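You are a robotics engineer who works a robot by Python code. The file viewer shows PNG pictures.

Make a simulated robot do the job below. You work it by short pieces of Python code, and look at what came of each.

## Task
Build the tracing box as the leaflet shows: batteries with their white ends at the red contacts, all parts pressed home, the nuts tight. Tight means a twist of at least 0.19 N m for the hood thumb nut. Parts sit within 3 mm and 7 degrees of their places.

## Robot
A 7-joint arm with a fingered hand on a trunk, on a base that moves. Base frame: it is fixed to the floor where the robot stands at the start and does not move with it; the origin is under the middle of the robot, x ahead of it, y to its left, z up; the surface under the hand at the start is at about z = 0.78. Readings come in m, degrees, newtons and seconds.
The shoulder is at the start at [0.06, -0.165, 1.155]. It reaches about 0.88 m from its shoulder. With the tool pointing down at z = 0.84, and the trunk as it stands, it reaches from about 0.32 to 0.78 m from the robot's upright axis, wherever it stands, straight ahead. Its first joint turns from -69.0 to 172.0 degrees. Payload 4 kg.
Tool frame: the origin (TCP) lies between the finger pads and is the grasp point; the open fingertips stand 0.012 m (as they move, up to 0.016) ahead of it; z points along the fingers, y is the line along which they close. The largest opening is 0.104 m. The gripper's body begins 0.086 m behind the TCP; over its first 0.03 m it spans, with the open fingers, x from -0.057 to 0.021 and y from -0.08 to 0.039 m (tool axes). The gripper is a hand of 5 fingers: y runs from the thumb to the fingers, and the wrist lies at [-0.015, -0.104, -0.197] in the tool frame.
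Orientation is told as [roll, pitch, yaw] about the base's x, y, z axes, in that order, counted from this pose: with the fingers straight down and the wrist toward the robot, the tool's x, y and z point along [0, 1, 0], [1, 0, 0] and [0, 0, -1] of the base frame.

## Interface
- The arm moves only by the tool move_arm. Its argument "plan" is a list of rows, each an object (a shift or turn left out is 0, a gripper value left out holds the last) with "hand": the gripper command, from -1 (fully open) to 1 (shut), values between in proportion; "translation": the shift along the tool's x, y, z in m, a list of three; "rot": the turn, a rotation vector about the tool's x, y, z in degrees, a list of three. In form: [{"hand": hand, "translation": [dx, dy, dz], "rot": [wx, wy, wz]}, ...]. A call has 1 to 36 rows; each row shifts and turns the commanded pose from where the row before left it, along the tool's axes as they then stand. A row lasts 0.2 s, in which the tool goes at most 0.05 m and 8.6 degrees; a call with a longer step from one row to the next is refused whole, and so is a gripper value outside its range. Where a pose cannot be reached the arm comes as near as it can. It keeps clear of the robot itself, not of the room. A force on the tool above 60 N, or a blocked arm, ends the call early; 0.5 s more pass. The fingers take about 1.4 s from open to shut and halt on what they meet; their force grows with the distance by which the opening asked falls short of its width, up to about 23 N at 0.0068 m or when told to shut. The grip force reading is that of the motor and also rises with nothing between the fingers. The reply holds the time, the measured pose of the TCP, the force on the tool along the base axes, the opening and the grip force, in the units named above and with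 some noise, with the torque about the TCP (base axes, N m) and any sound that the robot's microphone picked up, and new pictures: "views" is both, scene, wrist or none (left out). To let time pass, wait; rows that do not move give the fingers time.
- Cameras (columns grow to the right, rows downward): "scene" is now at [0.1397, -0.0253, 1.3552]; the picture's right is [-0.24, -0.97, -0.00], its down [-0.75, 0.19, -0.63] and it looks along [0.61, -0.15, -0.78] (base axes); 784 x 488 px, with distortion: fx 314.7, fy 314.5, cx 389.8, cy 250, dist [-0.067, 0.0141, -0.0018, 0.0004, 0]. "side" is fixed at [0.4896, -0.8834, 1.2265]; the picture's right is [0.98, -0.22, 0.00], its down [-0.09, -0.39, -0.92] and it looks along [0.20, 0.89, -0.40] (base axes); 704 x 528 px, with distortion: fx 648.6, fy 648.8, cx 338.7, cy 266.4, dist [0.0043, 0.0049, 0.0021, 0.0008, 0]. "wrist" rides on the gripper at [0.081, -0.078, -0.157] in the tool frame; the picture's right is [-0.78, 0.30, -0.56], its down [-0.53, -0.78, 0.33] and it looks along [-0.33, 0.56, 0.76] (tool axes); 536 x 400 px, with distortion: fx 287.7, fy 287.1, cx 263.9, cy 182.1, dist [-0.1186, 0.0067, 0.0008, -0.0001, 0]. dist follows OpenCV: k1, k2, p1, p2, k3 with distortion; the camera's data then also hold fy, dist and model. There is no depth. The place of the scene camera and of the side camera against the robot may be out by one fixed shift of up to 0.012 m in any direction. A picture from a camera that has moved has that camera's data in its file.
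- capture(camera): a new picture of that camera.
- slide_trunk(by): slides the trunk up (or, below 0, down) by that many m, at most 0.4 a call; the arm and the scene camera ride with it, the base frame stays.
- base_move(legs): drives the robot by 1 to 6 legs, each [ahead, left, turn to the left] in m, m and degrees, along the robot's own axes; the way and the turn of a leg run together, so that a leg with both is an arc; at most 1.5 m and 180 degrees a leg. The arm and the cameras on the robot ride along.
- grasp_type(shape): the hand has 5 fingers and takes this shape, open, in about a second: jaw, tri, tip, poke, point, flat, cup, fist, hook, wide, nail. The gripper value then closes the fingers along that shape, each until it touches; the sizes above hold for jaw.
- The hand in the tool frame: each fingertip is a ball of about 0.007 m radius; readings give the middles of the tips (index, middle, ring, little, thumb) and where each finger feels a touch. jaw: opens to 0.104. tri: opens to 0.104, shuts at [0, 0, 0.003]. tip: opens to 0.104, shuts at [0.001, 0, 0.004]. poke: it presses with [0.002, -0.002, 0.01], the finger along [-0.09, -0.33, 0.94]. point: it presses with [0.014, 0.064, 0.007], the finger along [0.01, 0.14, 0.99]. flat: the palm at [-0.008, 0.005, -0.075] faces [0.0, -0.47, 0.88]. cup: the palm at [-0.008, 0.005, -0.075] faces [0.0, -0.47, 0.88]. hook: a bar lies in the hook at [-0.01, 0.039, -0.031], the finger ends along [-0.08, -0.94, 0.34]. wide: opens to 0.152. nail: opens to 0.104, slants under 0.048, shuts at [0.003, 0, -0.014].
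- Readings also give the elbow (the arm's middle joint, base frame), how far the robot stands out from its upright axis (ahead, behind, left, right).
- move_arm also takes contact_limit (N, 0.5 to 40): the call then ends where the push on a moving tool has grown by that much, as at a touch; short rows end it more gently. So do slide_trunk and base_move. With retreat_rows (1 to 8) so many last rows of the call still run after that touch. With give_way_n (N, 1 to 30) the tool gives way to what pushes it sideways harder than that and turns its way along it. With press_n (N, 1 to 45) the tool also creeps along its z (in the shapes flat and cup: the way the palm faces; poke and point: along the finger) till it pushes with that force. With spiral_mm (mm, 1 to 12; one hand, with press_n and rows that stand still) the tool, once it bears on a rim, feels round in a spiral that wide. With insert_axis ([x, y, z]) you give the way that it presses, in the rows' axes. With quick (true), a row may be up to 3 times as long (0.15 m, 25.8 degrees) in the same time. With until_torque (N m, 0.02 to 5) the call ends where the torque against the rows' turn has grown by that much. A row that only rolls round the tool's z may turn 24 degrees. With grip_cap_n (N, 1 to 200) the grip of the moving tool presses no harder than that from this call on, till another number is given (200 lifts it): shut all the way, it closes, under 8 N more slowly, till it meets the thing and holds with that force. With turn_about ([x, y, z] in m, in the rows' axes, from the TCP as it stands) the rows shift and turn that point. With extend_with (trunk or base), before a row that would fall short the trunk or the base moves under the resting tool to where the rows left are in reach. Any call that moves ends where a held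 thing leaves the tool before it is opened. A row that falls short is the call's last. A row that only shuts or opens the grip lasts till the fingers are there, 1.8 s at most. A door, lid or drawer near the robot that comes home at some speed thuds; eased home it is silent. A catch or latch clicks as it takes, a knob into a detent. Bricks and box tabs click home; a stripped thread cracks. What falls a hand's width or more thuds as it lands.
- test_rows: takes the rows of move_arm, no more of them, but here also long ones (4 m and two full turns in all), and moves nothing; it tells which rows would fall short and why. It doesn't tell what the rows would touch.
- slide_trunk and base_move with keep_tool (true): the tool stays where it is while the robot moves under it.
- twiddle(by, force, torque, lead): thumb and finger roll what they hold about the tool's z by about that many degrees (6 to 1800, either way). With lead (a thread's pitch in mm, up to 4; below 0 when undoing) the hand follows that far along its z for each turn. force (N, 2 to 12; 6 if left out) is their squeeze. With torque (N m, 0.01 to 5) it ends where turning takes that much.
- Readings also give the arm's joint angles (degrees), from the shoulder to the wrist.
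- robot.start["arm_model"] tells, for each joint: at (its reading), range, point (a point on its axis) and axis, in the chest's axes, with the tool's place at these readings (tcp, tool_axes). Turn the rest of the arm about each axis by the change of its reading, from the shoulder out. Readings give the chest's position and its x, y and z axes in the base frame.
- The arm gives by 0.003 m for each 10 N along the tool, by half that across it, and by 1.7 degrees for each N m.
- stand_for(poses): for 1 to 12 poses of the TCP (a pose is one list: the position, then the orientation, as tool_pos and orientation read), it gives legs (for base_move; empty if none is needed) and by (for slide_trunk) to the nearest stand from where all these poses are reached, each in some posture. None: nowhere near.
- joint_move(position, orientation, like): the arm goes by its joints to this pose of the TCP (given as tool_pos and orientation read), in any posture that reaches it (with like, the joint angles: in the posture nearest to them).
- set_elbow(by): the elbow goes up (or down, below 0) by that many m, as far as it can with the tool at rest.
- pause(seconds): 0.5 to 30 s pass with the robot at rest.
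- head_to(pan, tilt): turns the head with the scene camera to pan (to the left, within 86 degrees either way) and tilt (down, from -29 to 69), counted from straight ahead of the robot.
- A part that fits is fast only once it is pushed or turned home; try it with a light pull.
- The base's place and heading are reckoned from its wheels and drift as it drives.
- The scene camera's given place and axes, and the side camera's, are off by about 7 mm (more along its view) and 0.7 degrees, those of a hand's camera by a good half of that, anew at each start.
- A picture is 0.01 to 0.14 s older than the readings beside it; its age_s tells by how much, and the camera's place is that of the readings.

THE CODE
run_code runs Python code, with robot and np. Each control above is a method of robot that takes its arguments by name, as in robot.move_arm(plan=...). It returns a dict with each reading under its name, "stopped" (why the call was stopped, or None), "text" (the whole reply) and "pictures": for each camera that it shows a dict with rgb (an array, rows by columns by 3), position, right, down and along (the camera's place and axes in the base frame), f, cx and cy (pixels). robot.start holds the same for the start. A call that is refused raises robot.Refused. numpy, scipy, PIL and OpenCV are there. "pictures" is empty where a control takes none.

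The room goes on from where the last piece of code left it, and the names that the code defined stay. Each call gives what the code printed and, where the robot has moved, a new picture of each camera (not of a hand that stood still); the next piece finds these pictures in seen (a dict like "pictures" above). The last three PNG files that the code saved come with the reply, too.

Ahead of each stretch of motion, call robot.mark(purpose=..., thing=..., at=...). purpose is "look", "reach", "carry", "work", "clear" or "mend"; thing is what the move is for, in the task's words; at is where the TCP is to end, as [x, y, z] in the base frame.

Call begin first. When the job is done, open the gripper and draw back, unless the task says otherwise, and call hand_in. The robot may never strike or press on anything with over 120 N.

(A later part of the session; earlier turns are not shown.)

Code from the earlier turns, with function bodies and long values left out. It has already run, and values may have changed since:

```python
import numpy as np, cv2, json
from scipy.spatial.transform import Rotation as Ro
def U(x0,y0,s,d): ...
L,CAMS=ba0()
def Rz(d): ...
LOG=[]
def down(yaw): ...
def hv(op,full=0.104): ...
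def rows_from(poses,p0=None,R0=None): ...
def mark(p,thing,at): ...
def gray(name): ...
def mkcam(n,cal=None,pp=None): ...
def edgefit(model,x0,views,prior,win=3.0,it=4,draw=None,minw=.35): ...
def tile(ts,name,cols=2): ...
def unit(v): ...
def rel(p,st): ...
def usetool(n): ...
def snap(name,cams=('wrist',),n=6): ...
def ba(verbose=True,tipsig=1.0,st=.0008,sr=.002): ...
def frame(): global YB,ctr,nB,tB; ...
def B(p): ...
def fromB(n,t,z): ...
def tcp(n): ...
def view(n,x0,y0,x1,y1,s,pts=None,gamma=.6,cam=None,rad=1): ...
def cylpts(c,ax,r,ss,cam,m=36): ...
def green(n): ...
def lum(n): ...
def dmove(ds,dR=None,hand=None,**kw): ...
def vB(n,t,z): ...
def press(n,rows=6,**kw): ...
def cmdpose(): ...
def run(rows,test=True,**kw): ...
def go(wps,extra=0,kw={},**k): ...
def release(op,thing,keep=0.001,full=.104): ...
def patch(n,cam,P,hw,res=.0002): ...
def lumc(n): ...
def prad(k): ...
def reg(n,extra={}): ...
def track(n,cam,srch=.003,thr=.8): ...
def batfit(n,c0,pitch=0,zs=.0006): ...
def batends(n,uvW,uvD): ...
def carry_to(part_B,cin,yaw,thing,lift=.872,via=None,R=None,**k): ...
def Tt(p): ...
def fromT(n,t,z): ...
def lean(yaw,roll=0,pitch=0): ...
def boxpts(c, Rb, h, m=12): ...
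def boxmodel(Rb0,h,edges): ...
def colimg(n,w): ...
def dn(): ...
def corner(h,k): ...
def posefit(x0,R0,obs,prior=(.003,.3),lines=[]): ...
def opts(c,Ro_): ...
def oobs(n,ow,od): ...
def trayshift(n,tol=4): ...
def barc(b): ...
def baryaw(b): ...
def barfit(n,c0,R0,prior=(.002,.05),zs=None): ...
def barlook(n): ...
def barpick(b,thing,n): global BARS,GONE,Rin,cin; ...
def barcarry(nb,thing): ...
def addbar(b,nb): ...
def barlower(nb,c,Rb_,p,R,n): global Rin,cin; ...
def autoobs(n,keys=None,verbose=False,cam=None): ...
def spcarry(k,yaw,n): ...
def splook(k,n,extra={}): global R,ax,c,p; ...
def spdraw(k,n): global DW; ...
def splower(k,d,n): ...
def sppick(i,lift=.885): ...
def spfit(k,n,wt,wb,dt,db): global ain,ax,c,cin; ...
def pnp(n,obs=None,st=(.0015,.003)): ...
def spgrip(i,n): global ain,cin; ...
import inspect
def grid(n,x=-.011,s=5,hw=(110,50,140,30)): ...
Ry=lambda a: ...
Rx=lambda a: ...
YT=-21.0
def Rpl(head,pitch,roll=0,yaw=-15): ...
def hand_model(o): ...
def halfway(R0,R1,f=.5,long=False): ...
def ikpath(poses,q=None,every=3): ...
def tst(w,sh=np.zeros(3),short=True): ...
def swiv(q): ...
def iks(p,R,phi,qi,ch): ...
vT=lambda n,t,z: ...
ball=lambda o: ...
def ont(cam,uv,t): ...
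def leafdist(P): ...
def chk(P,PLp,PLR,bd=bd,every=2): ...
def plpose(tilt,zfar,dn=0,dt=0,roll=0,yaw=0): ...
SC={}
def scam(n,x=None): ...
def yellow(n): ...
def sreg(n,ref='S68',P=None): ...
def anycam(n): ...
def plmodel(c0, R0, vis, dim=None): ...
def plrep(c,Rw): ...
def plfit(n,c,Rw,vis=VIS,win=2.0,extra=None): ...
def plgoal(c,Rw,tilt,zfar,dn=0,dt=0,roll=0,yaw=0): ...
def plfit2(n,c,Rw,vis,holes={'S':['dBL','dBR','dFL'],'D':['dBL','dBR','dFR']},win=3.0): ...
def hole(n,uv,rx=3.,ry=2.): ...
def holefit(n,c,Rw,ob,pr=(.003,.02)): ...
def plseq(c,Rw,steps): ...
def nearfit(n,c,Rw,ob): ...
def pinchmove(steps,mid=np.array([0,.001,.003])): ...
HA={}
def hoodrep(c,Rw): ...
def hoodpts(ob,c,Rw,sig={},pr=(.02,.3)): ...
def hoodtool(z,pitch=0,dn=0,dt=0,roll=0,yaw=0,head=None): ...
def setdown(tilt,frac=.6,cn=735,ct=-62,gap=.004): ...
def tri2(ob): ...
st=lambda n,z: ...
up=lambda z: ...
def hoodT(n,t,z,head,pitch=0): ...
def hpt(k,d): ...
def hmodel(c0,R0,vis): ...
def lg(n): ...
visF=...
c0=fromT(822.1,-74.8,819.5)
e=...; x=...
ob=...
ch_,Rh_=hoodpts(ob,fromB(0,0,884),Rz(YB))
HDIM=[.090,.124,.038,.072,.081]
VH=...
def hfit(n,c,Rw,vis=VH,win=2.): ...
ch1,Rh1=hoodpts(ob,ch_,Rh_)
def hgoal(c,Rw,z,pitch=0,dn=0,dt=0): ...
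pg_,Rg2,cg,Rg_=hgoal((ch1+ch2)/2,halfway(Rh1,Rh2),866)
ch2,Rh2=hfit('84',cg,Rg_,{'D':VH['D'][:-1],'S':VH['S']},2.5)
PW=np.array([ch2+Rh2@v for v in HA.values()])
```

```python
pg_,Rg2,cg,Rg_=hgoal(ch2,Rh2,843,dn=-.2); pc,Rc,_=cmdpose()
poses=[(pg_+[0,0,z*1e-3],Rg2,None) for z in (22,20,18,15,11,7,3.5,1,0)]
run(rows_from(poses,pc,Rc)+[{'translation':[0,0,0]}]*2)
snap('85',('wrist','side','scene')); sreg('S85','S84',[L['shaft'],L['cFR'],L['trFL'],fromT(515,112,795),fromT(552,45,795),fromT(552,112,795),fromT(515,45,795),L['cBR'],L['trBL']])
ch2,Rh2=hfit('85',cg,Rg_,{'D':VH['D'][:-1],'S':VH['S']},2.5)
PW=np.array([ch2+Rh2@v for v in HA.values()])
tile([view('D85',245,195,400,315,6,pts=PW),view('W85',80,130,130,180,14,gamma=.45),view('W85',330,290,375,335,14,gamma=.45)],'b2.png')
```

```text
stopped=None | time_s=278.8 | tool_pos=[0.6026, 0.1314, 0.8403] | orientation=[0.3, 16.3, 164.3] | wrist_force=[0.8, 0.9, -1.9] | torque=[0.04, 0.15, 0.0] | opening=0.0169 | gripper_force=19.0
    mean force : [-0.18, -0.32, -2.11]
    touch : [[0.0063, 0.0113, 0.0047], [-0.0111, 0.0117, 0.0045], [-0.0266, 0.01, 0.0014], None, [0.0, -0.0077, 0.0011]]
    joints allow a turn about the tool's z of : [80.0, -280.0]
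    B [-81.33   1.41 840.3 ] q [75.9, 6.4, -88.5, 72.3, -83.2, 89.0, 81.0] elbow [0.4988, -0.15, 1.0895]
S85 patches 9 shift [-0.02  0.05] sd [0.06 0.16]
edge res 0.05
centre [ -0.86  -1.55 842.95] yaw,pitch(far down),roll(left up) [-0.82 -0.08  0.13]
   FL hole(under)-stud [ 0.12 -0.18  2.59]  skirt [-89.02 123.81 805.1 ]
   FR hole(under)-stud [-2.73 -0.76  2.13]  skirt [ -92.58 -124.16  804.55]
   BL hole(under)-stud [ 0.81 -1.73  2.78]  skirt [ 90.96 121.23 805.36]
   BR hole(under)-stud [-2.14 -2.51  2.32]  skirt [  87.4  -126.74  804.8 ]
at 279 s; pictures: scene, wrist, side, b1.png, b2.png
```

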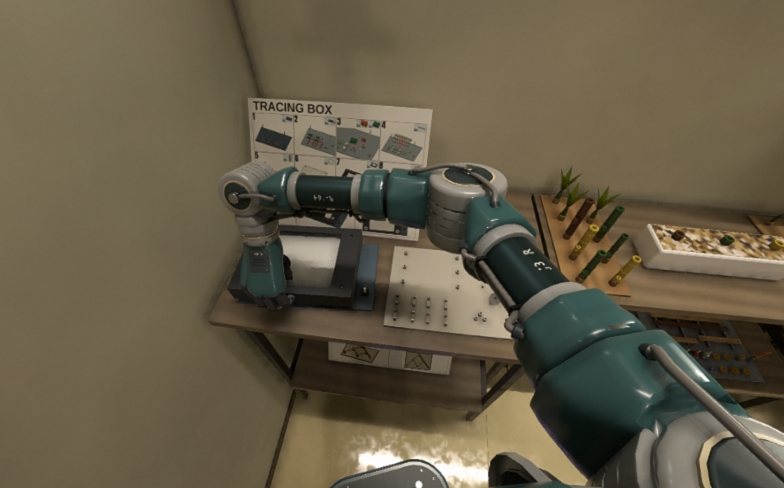

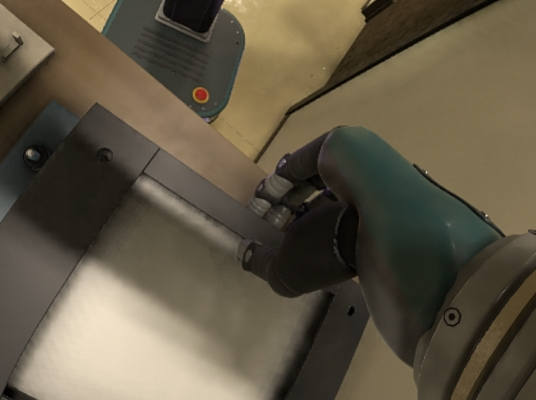

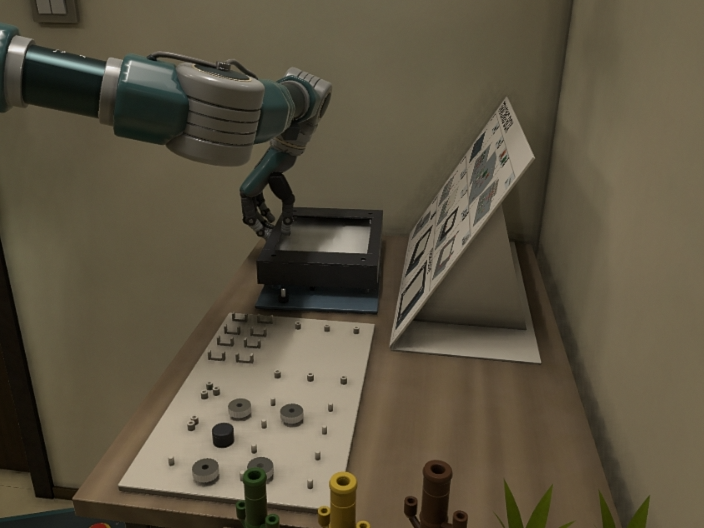

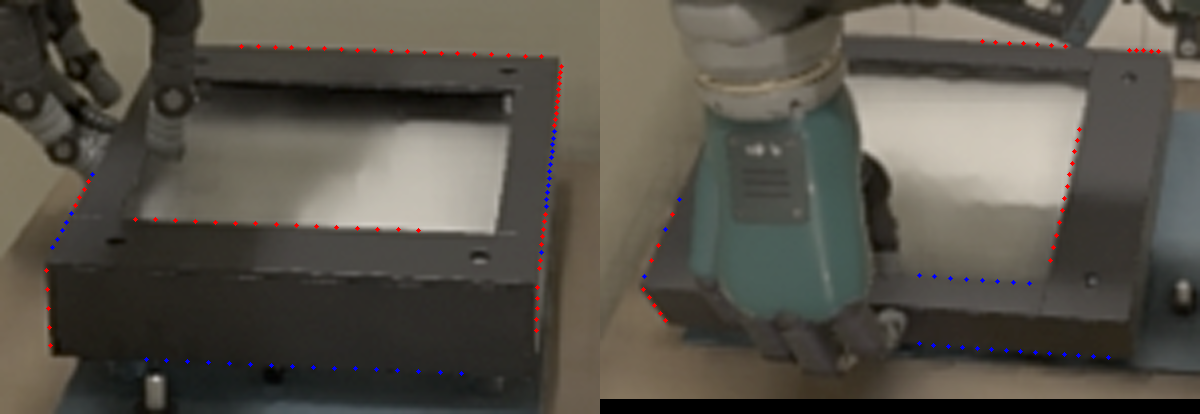

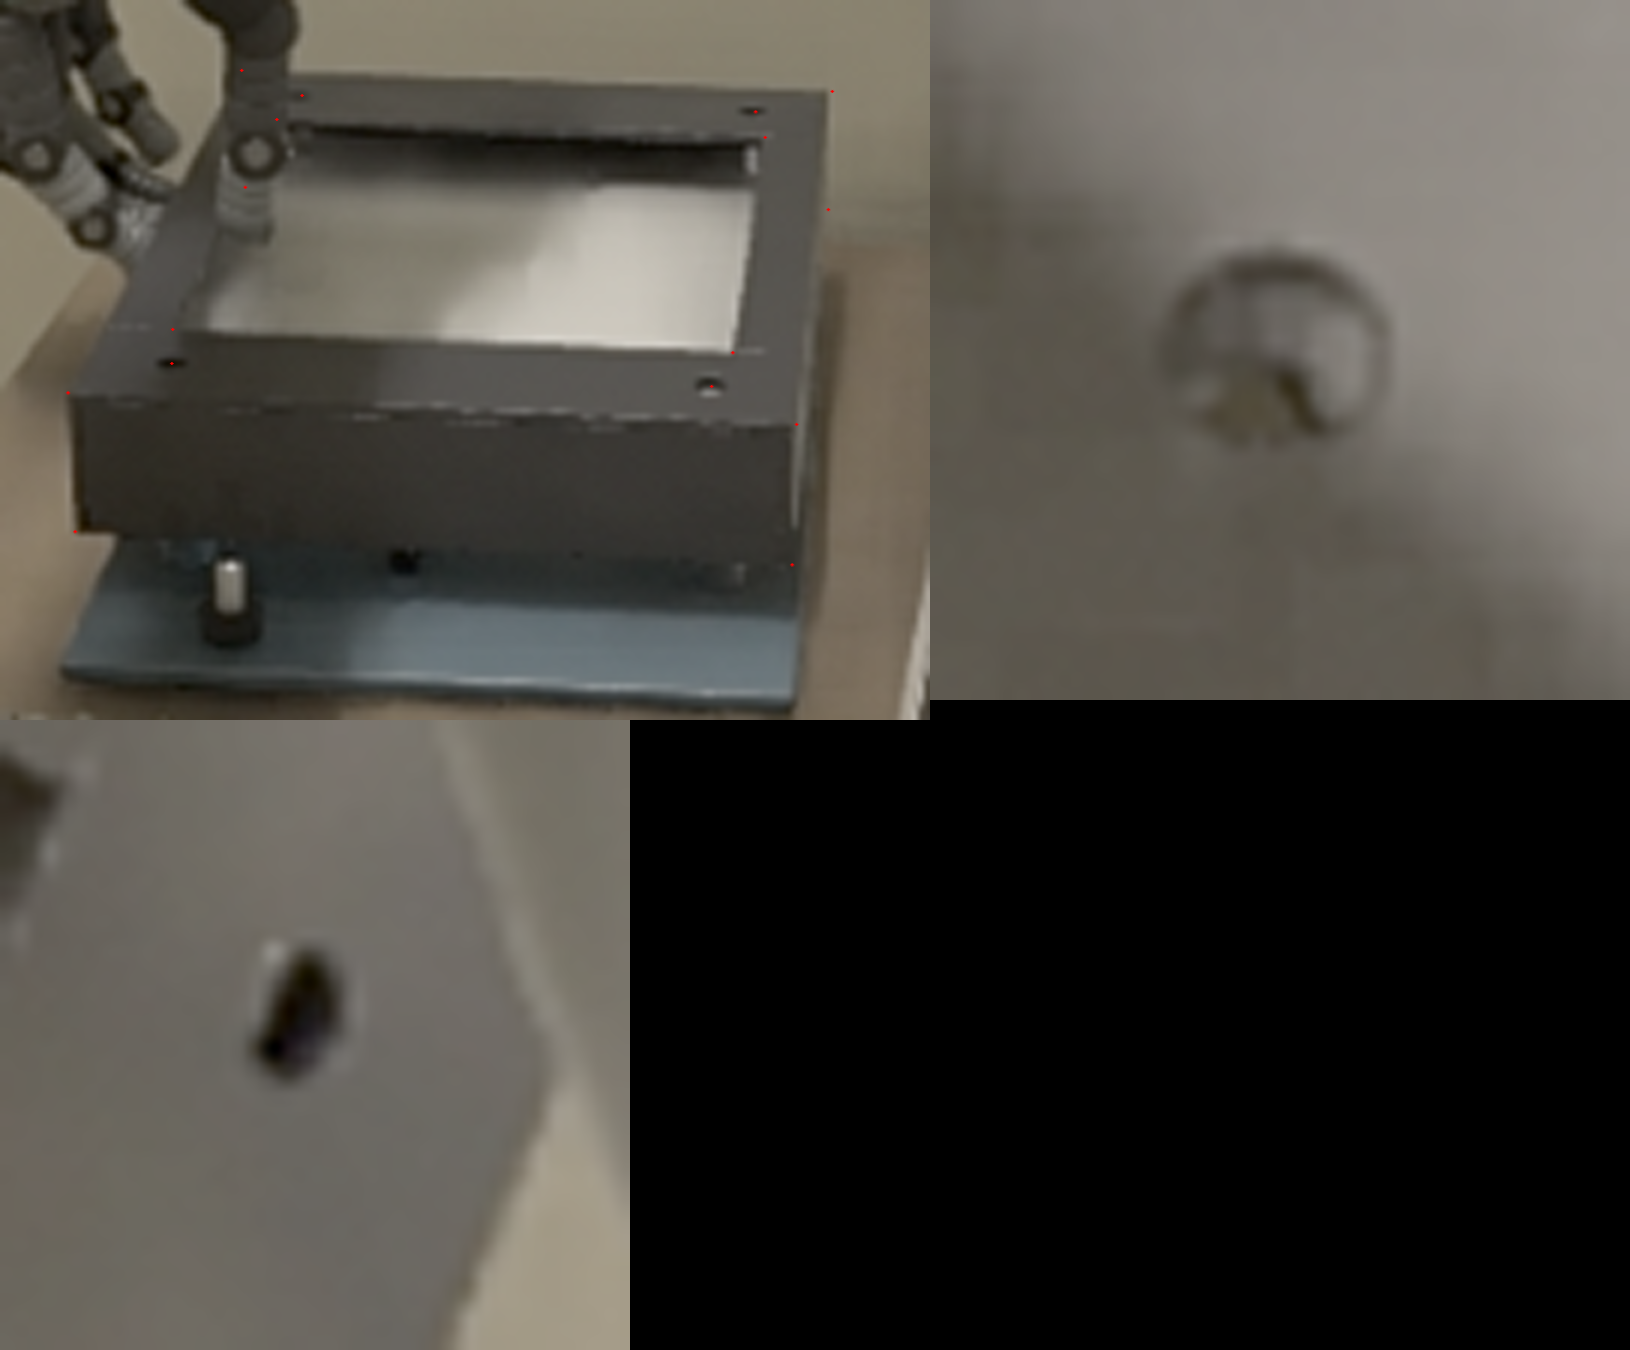

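```python
pc,Rc,_=cmdpose(); Q=Rz(.65); cg=ch2+vB(.75,1.25,-.5)
run(rows_from([(cg+Q@(pc-ch2),Q@Rc,None)],pc,Rc)+[{'translation':[0,0,0]}]*2)
SP2=[L['shaft'],L['cFR'],L['trFL'],fromT(515,112,795),fromT(552,45,795),fromT(552,112,795),fromT(515,45,795),L['cBR'],L['trBL']]
snap('86',('wrist','side','scene')); sreg('S86','S85',SP2)
ch2,Rh2=hfit('86',cg,Q@Rh2,{'D':VH['D'][:-1],'S':VH['S']},2.)
PW=np.array([ch2+Rh2@v for v in HA.values()])
tile([view('D86',245,195,400,315,6,pts=PW),view('W86',80,130,130,180,14,gamma=.45)],'b2.png')
```

```text
stopped=None | time_s=279.5 | tool_pos=[0.604, 0.1309, 0.8392] | orientation=[0.2, 16.6, 164.8] | wrist_force=[0.0, -0.3, -1.6] | torque=[0.02, 0.13, -0.01] | opening=0.0169 | gripper_force=18.0
    mean force : [0.05, 0.16, -1.86]
    touch : [[0.0057, 0.0117, 0.0053], [-0.0105, 0.0107, 0.0037], [-0.0274, 0.0096, 0.0016], None, [-0.0003, -0.0076, 0.0009]]
    joints allow a turn about the tool's z of : [110.0, -280.0]
    B [-79.84   1.35 839.2 ] q [75.9, 6.2, -88.7, 71.9, -83.4, 89.0, 80.3] elbow [0.4965, -0.1492, 1.0899]
S86 patches 9 shift [ 0.01 -0.03] sd [0.07 0.06]
edge res 0.06
centre [  0.44  -0.37 842.48] yaw,pitch(far down),roll(left up) [-0.23 -0.2   0.22]
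   FL hole(under)-stud [0.37 0.31 2.13]  skirt [-88.92 124.13 804.64]
   FR hole(under)-stud [-0.37 -0.29  1.36]  skirt [ -89.93 -123.86  803.7 ]
   BL hole(under)-stud [1.07 0.16 2.6 ]  skirt [ 91.08 123.4  805.26]
   BR hole(under)-stud [ 0.23 -0.64  1.83]  skirt [  90.07 -124.6   804.32]
at 280 s; pictures: scene, wrist, side, b1.png, b2.png
```

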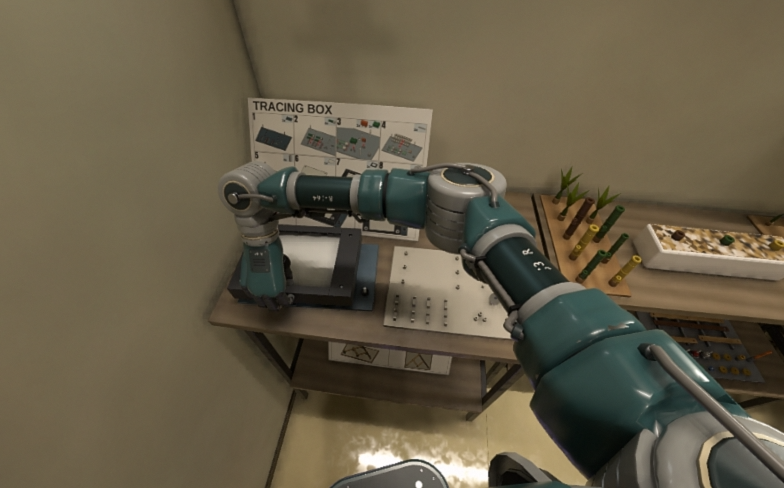

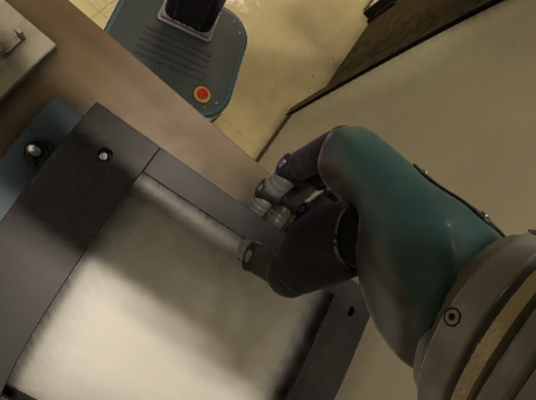

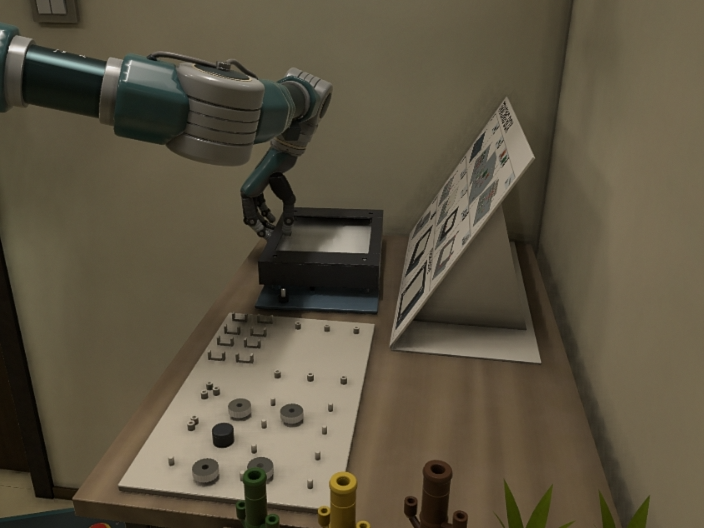

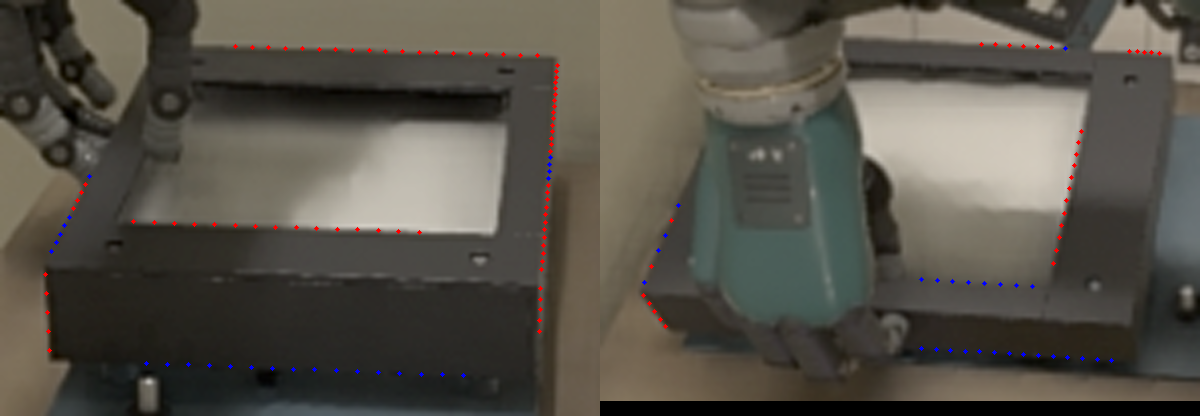

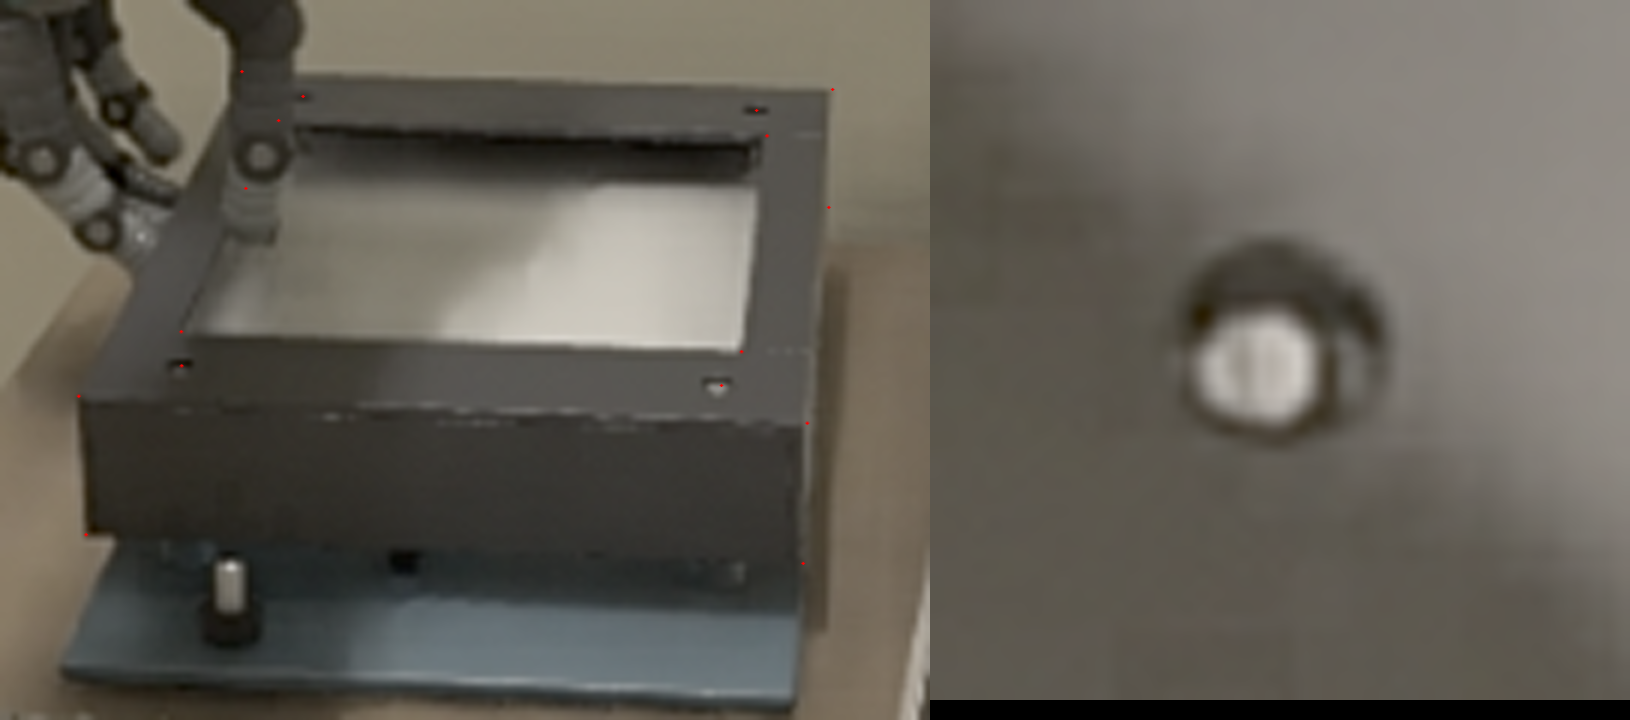

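```python
r=dmove([vB(0,0,-1.5)]*2+[vB(0,0,-2)]*3+[vB(0,0,-1)],dR=[0,0,.15],contact_limit=3)
snap('87',('wrist','side','scene')); sreg('S87','S86',SP2)
ch2,Rh2=hfit('87',ch2+[0,0,-.010],Rh2,{'D':VH['D'][:-1],'S':VH['S']},2.5)
PW=np.array([ch2+Rh2@v for v in HA.values()])
tile([view('D87',245,195,400,315,6,pts=PW),view('W87',80,130,130,180,14,gamma=.45),view('W87',330,290,375,335,14,gamma=.45)],'b2.png')
```

```text
stopped=stopped in row 6: the force on the tool changed by as much as was asked; the commanded pose now lies on the row's line, as far along as the tool got | time_s=281.7 | tool_pos=[0.6043, 0.1315, 0.8318] | orientation=[0.3, 16.6, 164.8] | wrist_force=[0.3, -1.1, -0.9] | torque=[0.06, 0.13, -0.03] | opening=0.0173 | gripper_force=19.1
    touch : [[0.0074, 0.0117, 0.0054], [-0.0112, 0.0115, 0.0041], [-0.0273, 0.0101, 0.0018], None, [0.001, -0.0084, 0.0011]]
    joints allow a turn about the tool's z of : [110.0, -280.0]
    stopped in row 6 : the force on the tool changed by as much as was asked; the commanded pose now lies on the row's line, as far along as the tool got
    B [-79.73   2.01 831.8 ] tips [0.0071, 0.0158, 0.0023] [0.0012, -0.0132, 0.0017]
S87 patches 9 shift [-0.02 -0.  ] sd [0.08 0.09]
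edge res 0.06
centre [  0.27  -0.56 833.77] yaw,pitch(far down),roll(left up) [0.11 0.02 0.05]
   FL hole(under)-stud [-0.44 -0.29 -6.62]  skirt [-89.99 123.3  795.9 ]
   FR hole(under)-stud [ 0.07 -0.89 -6.8 ]  skirt [ -89.49 -124.7   795.69]
   BL hole(under)-stud [ 0.26  0.38 -6.66]  skirt [ 90.01 123.65 795.85]
   BR hole(under)-stud [ 0.67 -0.42 -6.83]  skirt [  90.5  -124.35  795.64]
at 282 s; pictures: scene, wrist, side, b1.png, b2.png
```

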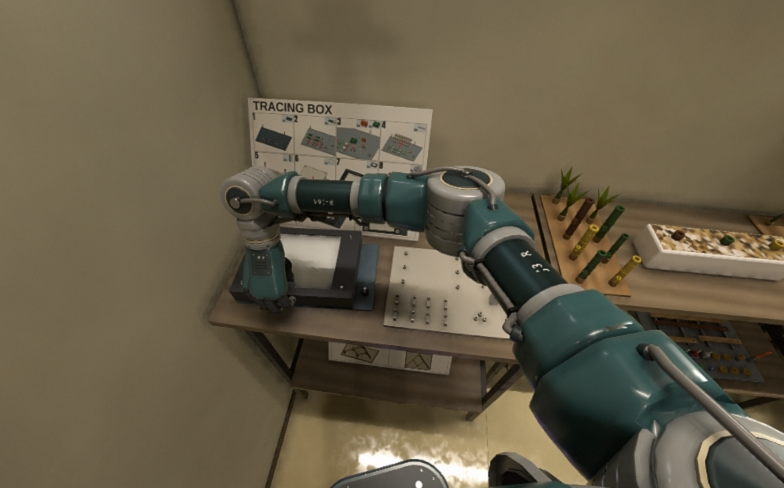

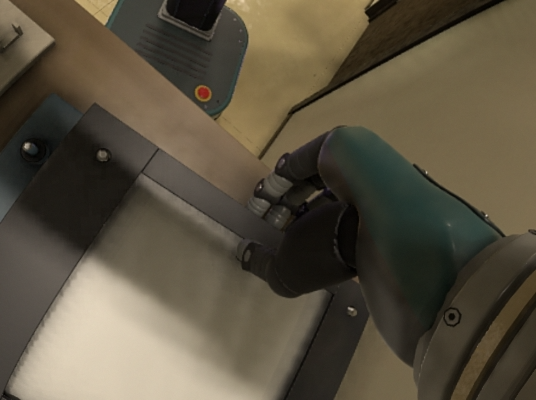

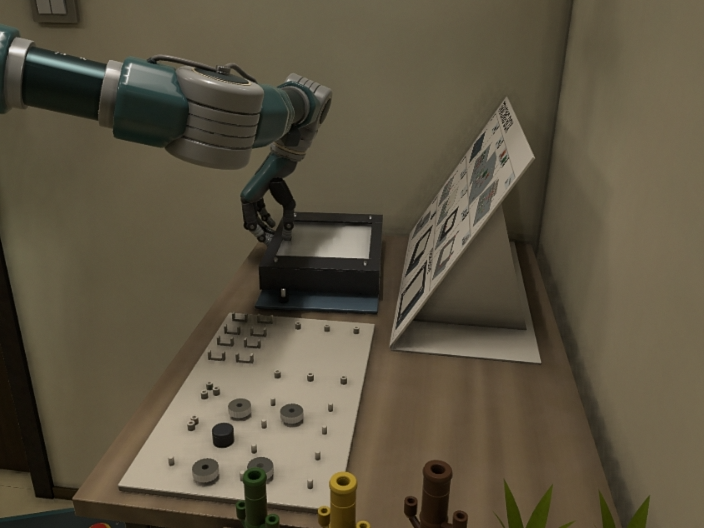

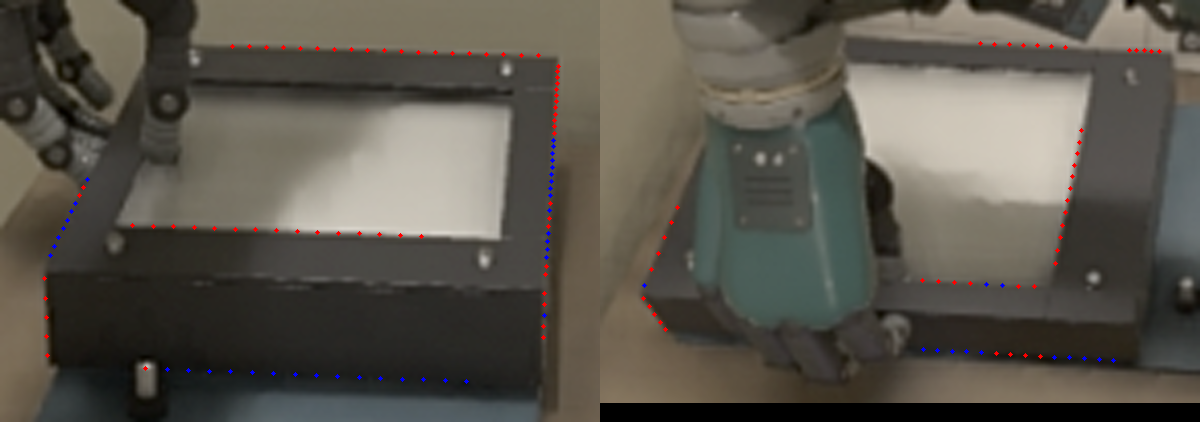

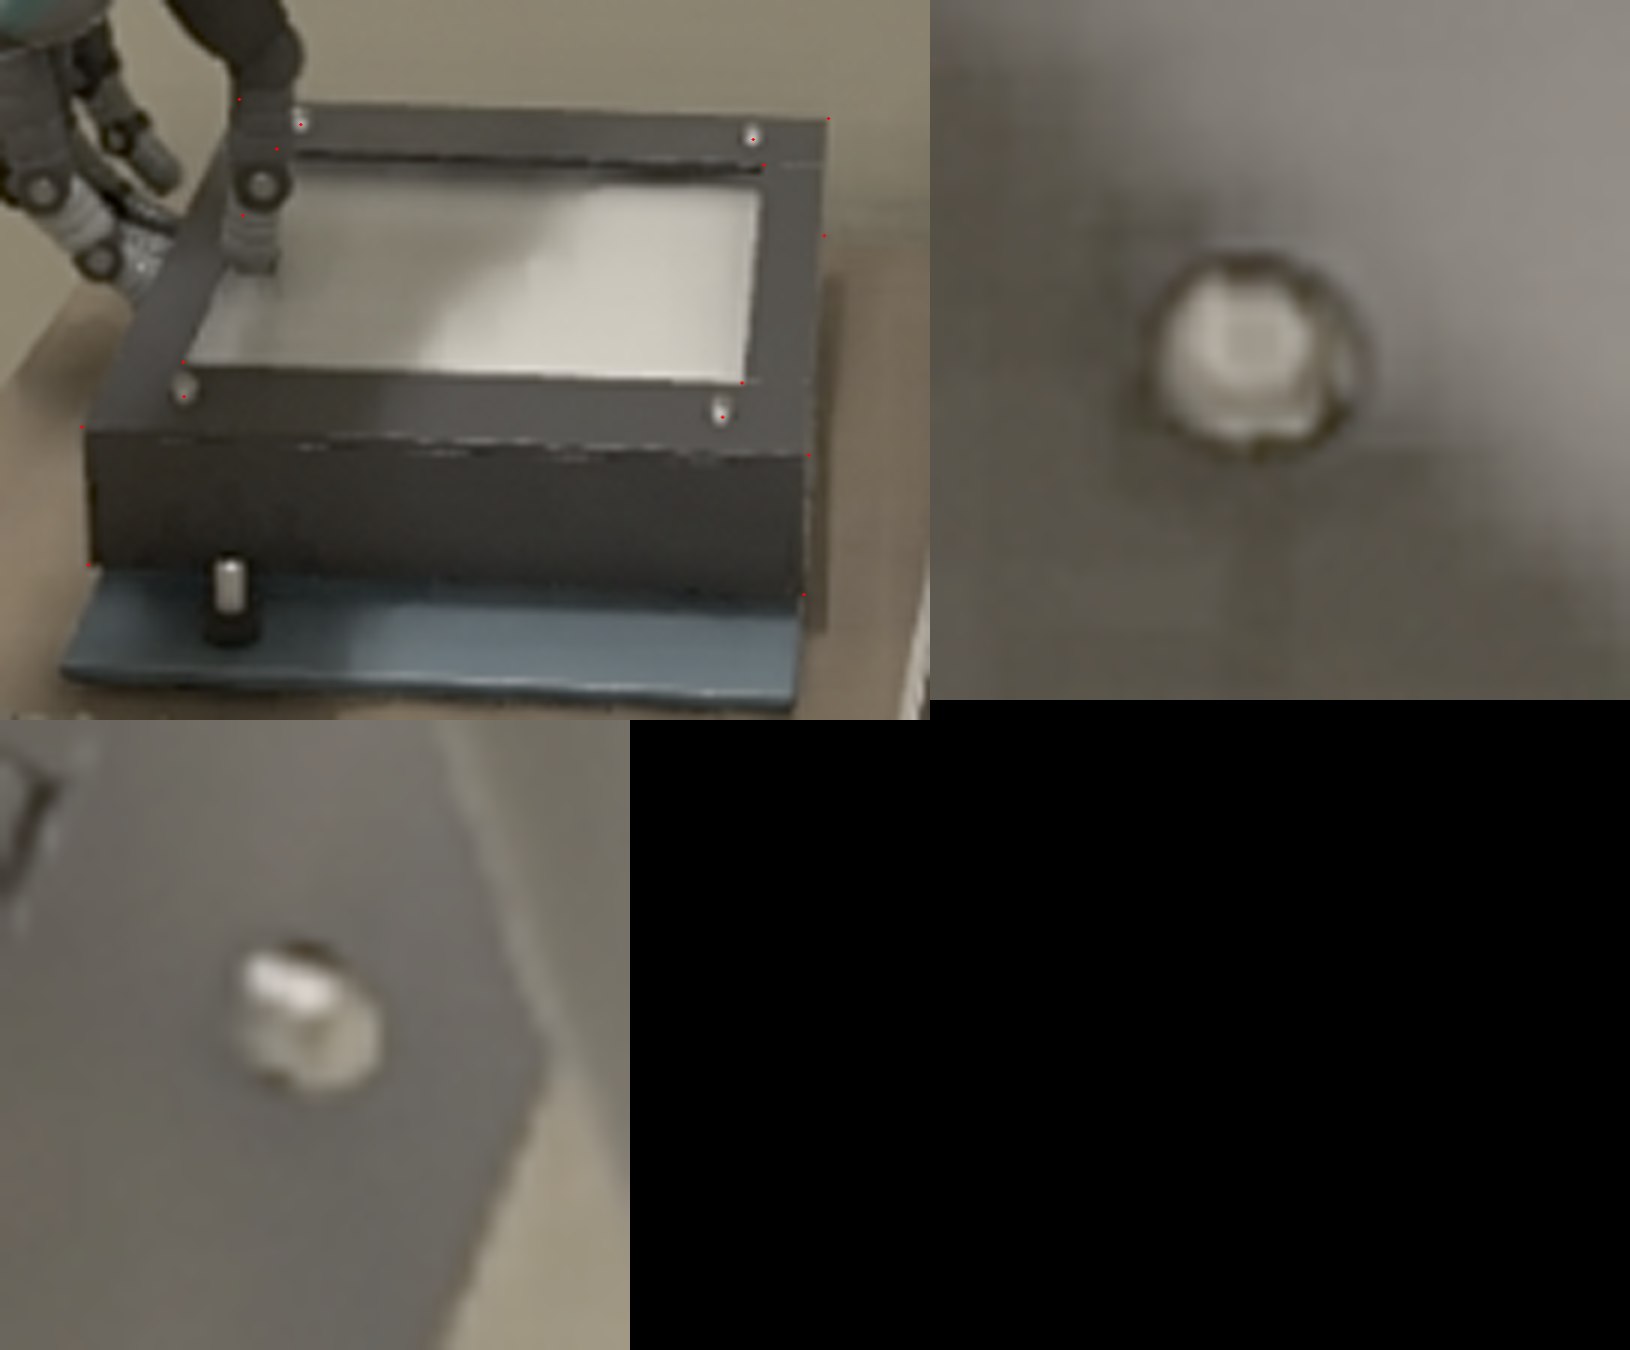

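```python
pc,Rc,_=cmdpose(); mark('clear','hood',pc+[0,0,.05])
up=lambda z:{'translation':[float(v) for v in Rc.T@vT(0,0,z)]}
run([{'hand':hv(.028)},up(8),up(16),up(18),up(8)])
snap('88',('wrist','side','scene')); sreg('S88','S87',SP2)
ch2,Rh2=hfit('88',ch2+[0,0,-.006],Rh2,{'D':VH['D'][:-1],'S':VH['S']},2.5)
PW=np.array([ch2+Rh2@v for v in HA.values()])
tile([view('D88',245,195,400,315,8,pts=PW)],'b2.png')
tile([view('D88',155,385,345,500,9)],'b3.png')
```

```text
stopped=None | time_s=284.0 | tool_pos=[0.6045, 0.1321, 0.8808] | orientation=[0.2, 16.5, 164.8] | wrist_force=[0.6, -0.2, 0.0] | torque=[-0.05, -0.01, -0.01] | opening=0.0264 | gripper_force=0.1
    joints allow a turn about the tool's z of : [80.0, -280.0]
    B [-79.72   2.64 880.8 ] q [79.3, 6.8, -86.6, 74.0, -80.8, 92.1, 82.4] elbow [0.5045, -0.1492, 1.1101]
S88 patches 9 shift [ 0.01 -0.04] sd [0.14 0.31]
edge res 0.13
centre [  0.61  -0.72 827.88] yaw,pitch(far down),roll(left up) [-0.4 -0.1  0.1]
   FL hole(under)-stud [  0.83   0.15 -12.55]  skirt [-88.46 123.97 789.95]
   FR hole(under)-stud [ -0.5   -0.44 -12.92]  skirt [ -90.18 -124.03  789.5 ]
   BL hole(under)-stud [  1.52  -0.39 -12.31]  skirt [ 91.53 122.72 790.27]
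   BR hole(under)-stud [  0.09  -1.19 -12.68]  skirt [  89.81 -125.28  789.82]
at 284 s; pictures: scene, wrist, side, b1.png, b2.png, b3.png
```

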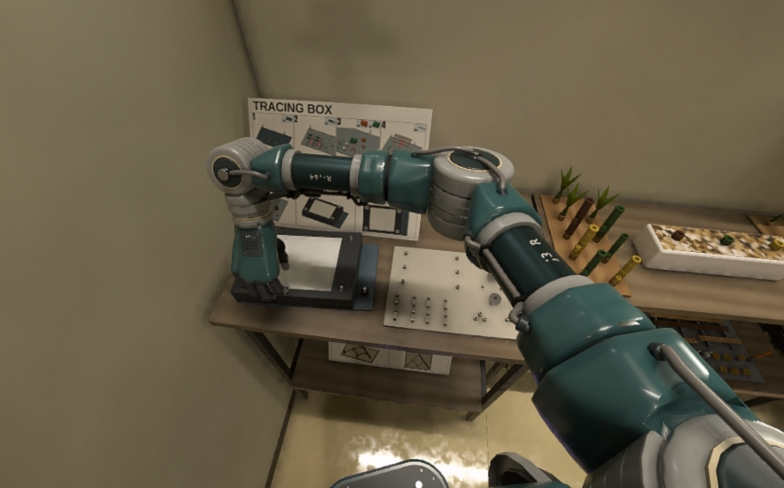

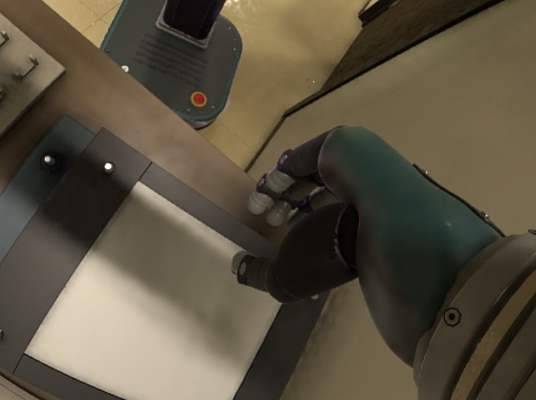

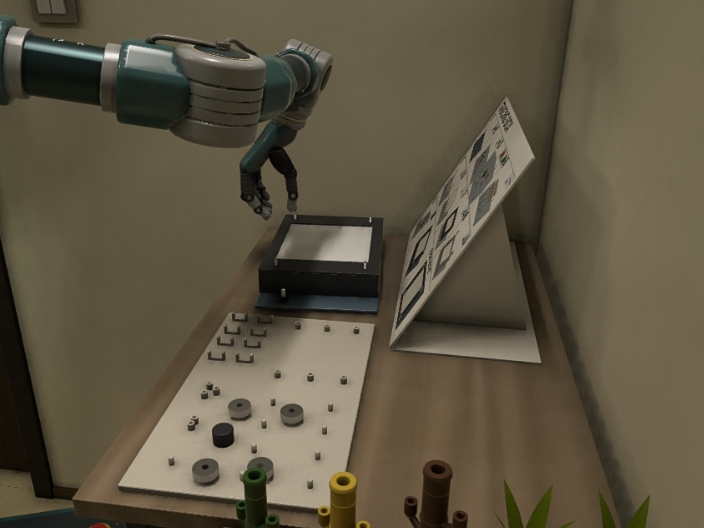

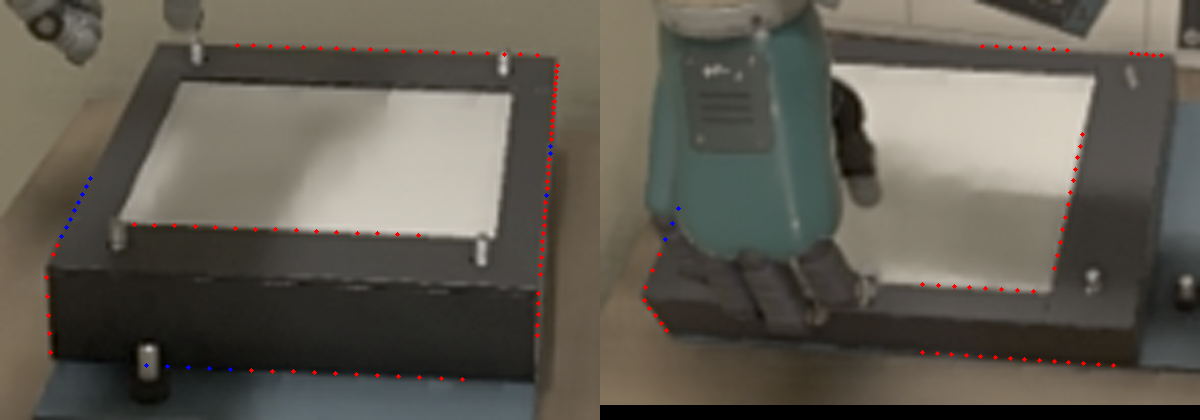

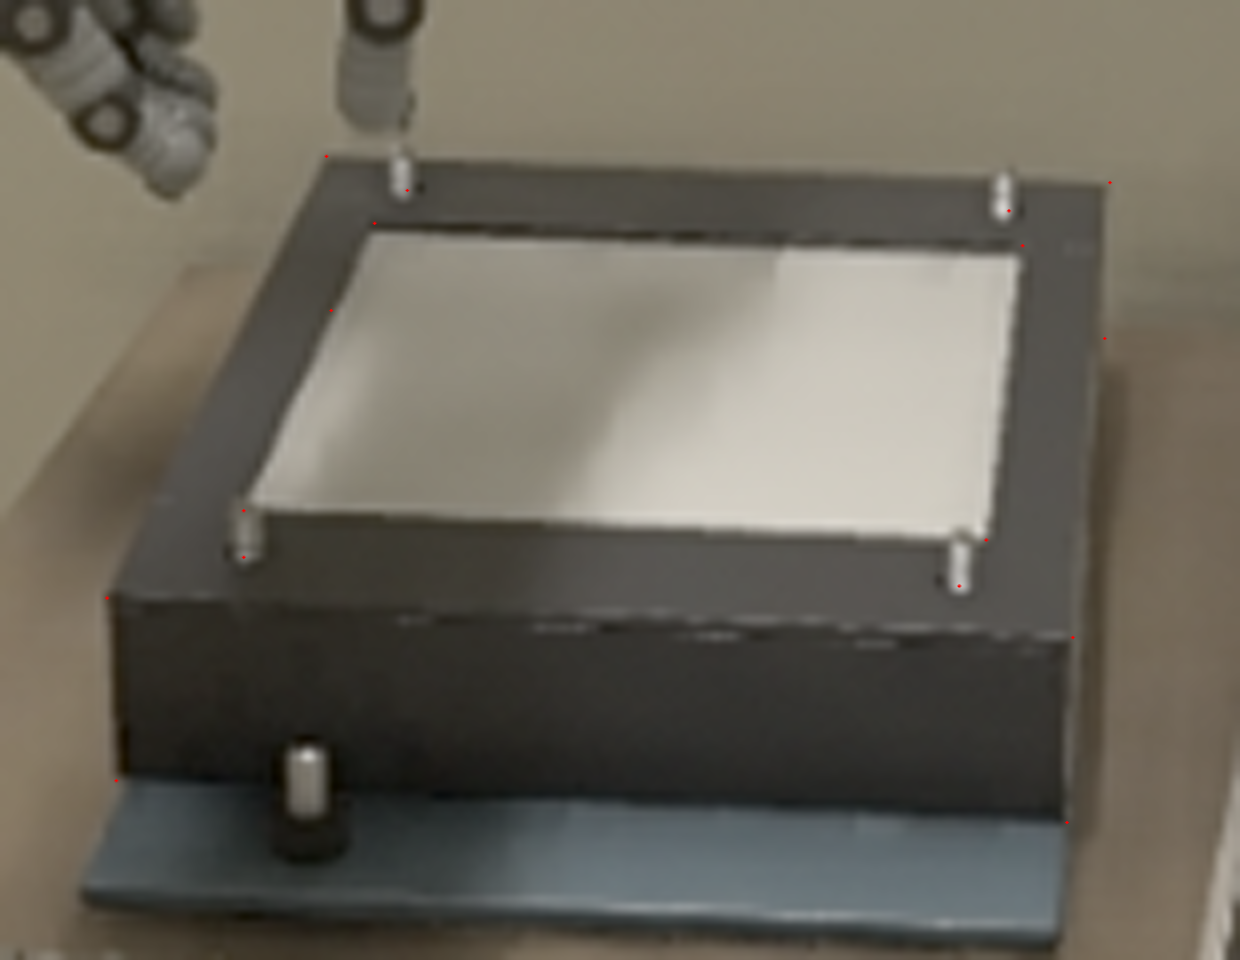

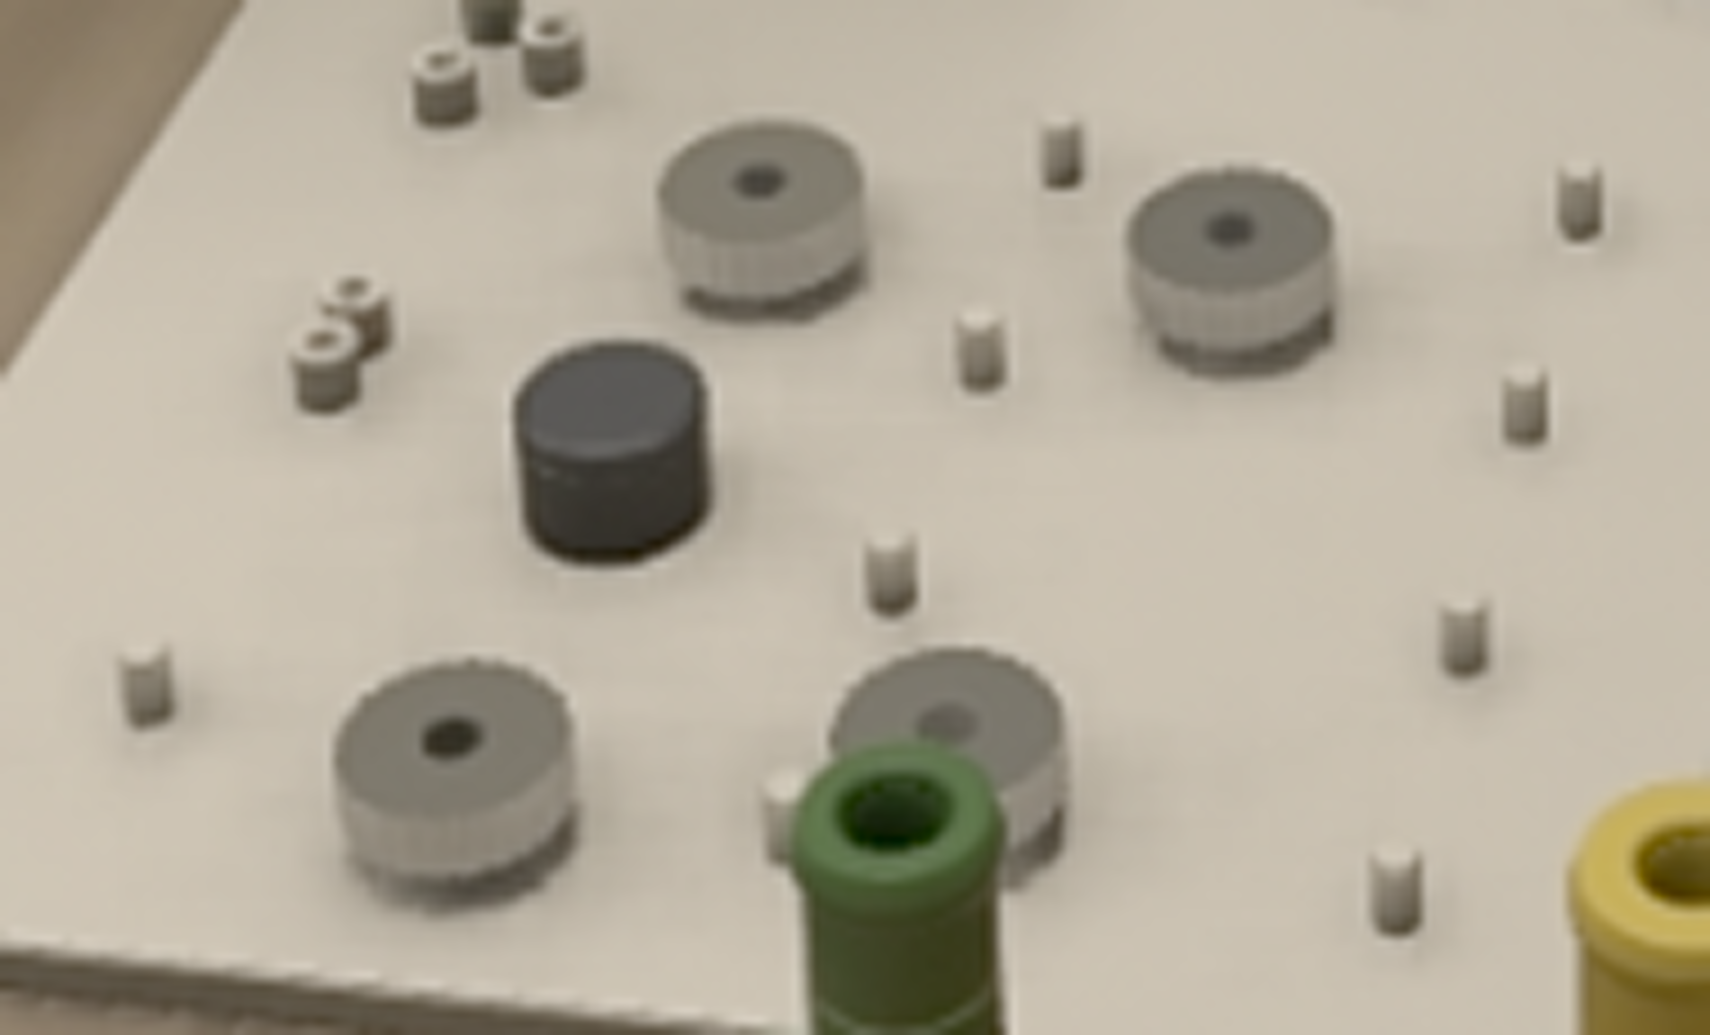

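```python
cam=mkcam('D88')
PEG=[np.ravel(cam.onz(v,.797)) for v in U(155,385,9,dict(a=(1061,124),b=(980,316),c=(891,540),d=(787,778),e=(146,650),f=(1580,168),g=(1525,372),h=(1464,602),i=(1396,855))).values()]
print([Tt(q)[:2].round(0).tolist() for q in PEG])
for k,v in U(155,385,9,dict(n1=(760,181),n2=(1231,229),n3=(452,738),n4=(946,722),knob=(611,400))).items(): print(k,Tt(np.ravel(cam.onz(v,L[k][2]))),Tt(L[k]))
tile([view('W60',370,85,480,175,8),view('W75',55,0,250,170,4.5),view('W70',15,150,130,250,7),view('S88',250,185,305,230,14)],'b1.png')
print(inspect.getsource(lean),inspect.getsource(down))
tips=[(l['shape'],l['opening'],l['fingertips'][0],l['fingertips'][4]) for l in LOG if l.get('shape')=='tip' and l['gripper_force']<1]; print(tips[:12])
```

```text
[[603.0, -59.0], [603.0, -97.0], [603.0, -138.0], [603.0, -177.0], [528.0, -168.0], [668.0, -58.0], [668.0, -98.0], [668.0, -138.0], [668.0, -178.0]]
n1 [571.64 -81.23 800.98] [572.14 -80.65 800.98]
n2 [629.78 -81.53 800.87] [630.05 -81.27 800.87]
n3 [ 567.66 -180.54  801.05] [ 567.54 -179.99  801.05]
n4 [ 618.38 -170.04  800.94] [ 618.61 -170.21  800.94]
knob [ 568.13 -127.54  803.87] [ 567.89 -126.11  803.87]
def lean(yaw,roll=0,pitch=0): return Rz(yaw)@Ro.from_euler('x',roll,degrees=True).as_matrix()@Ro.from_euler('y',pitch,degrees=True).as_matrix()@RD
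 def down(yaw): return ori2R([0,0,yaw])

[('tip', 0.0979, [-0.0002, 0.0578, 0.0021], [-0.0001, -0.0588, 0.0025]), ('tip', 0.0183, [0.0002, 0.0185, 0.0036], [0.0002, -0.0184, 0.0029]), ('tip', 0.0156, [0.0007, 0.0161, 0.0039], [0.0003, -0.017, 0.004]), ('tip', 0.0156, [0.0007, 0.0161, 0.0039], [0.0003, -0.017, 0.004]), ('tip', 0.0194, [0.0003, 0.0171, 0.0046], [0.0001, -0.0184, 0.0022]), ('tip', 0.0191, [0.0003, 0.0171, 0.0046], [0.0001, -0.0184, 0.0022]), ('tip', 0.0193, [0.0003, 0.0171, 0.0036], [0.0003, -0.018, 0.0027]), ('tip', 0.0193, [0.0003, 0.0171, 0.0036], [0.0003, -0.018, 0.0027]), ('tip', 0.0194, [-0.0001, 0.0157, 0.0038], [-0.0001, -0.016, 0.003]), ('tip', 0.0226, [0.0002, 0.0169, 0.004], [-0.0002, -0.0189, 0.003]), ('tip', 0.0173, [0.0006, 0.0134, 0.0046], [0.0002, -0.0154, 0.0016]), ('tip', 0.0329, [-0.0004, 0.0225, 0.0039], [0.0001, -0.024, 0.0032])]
at 284 s; pictures: b1.png
```

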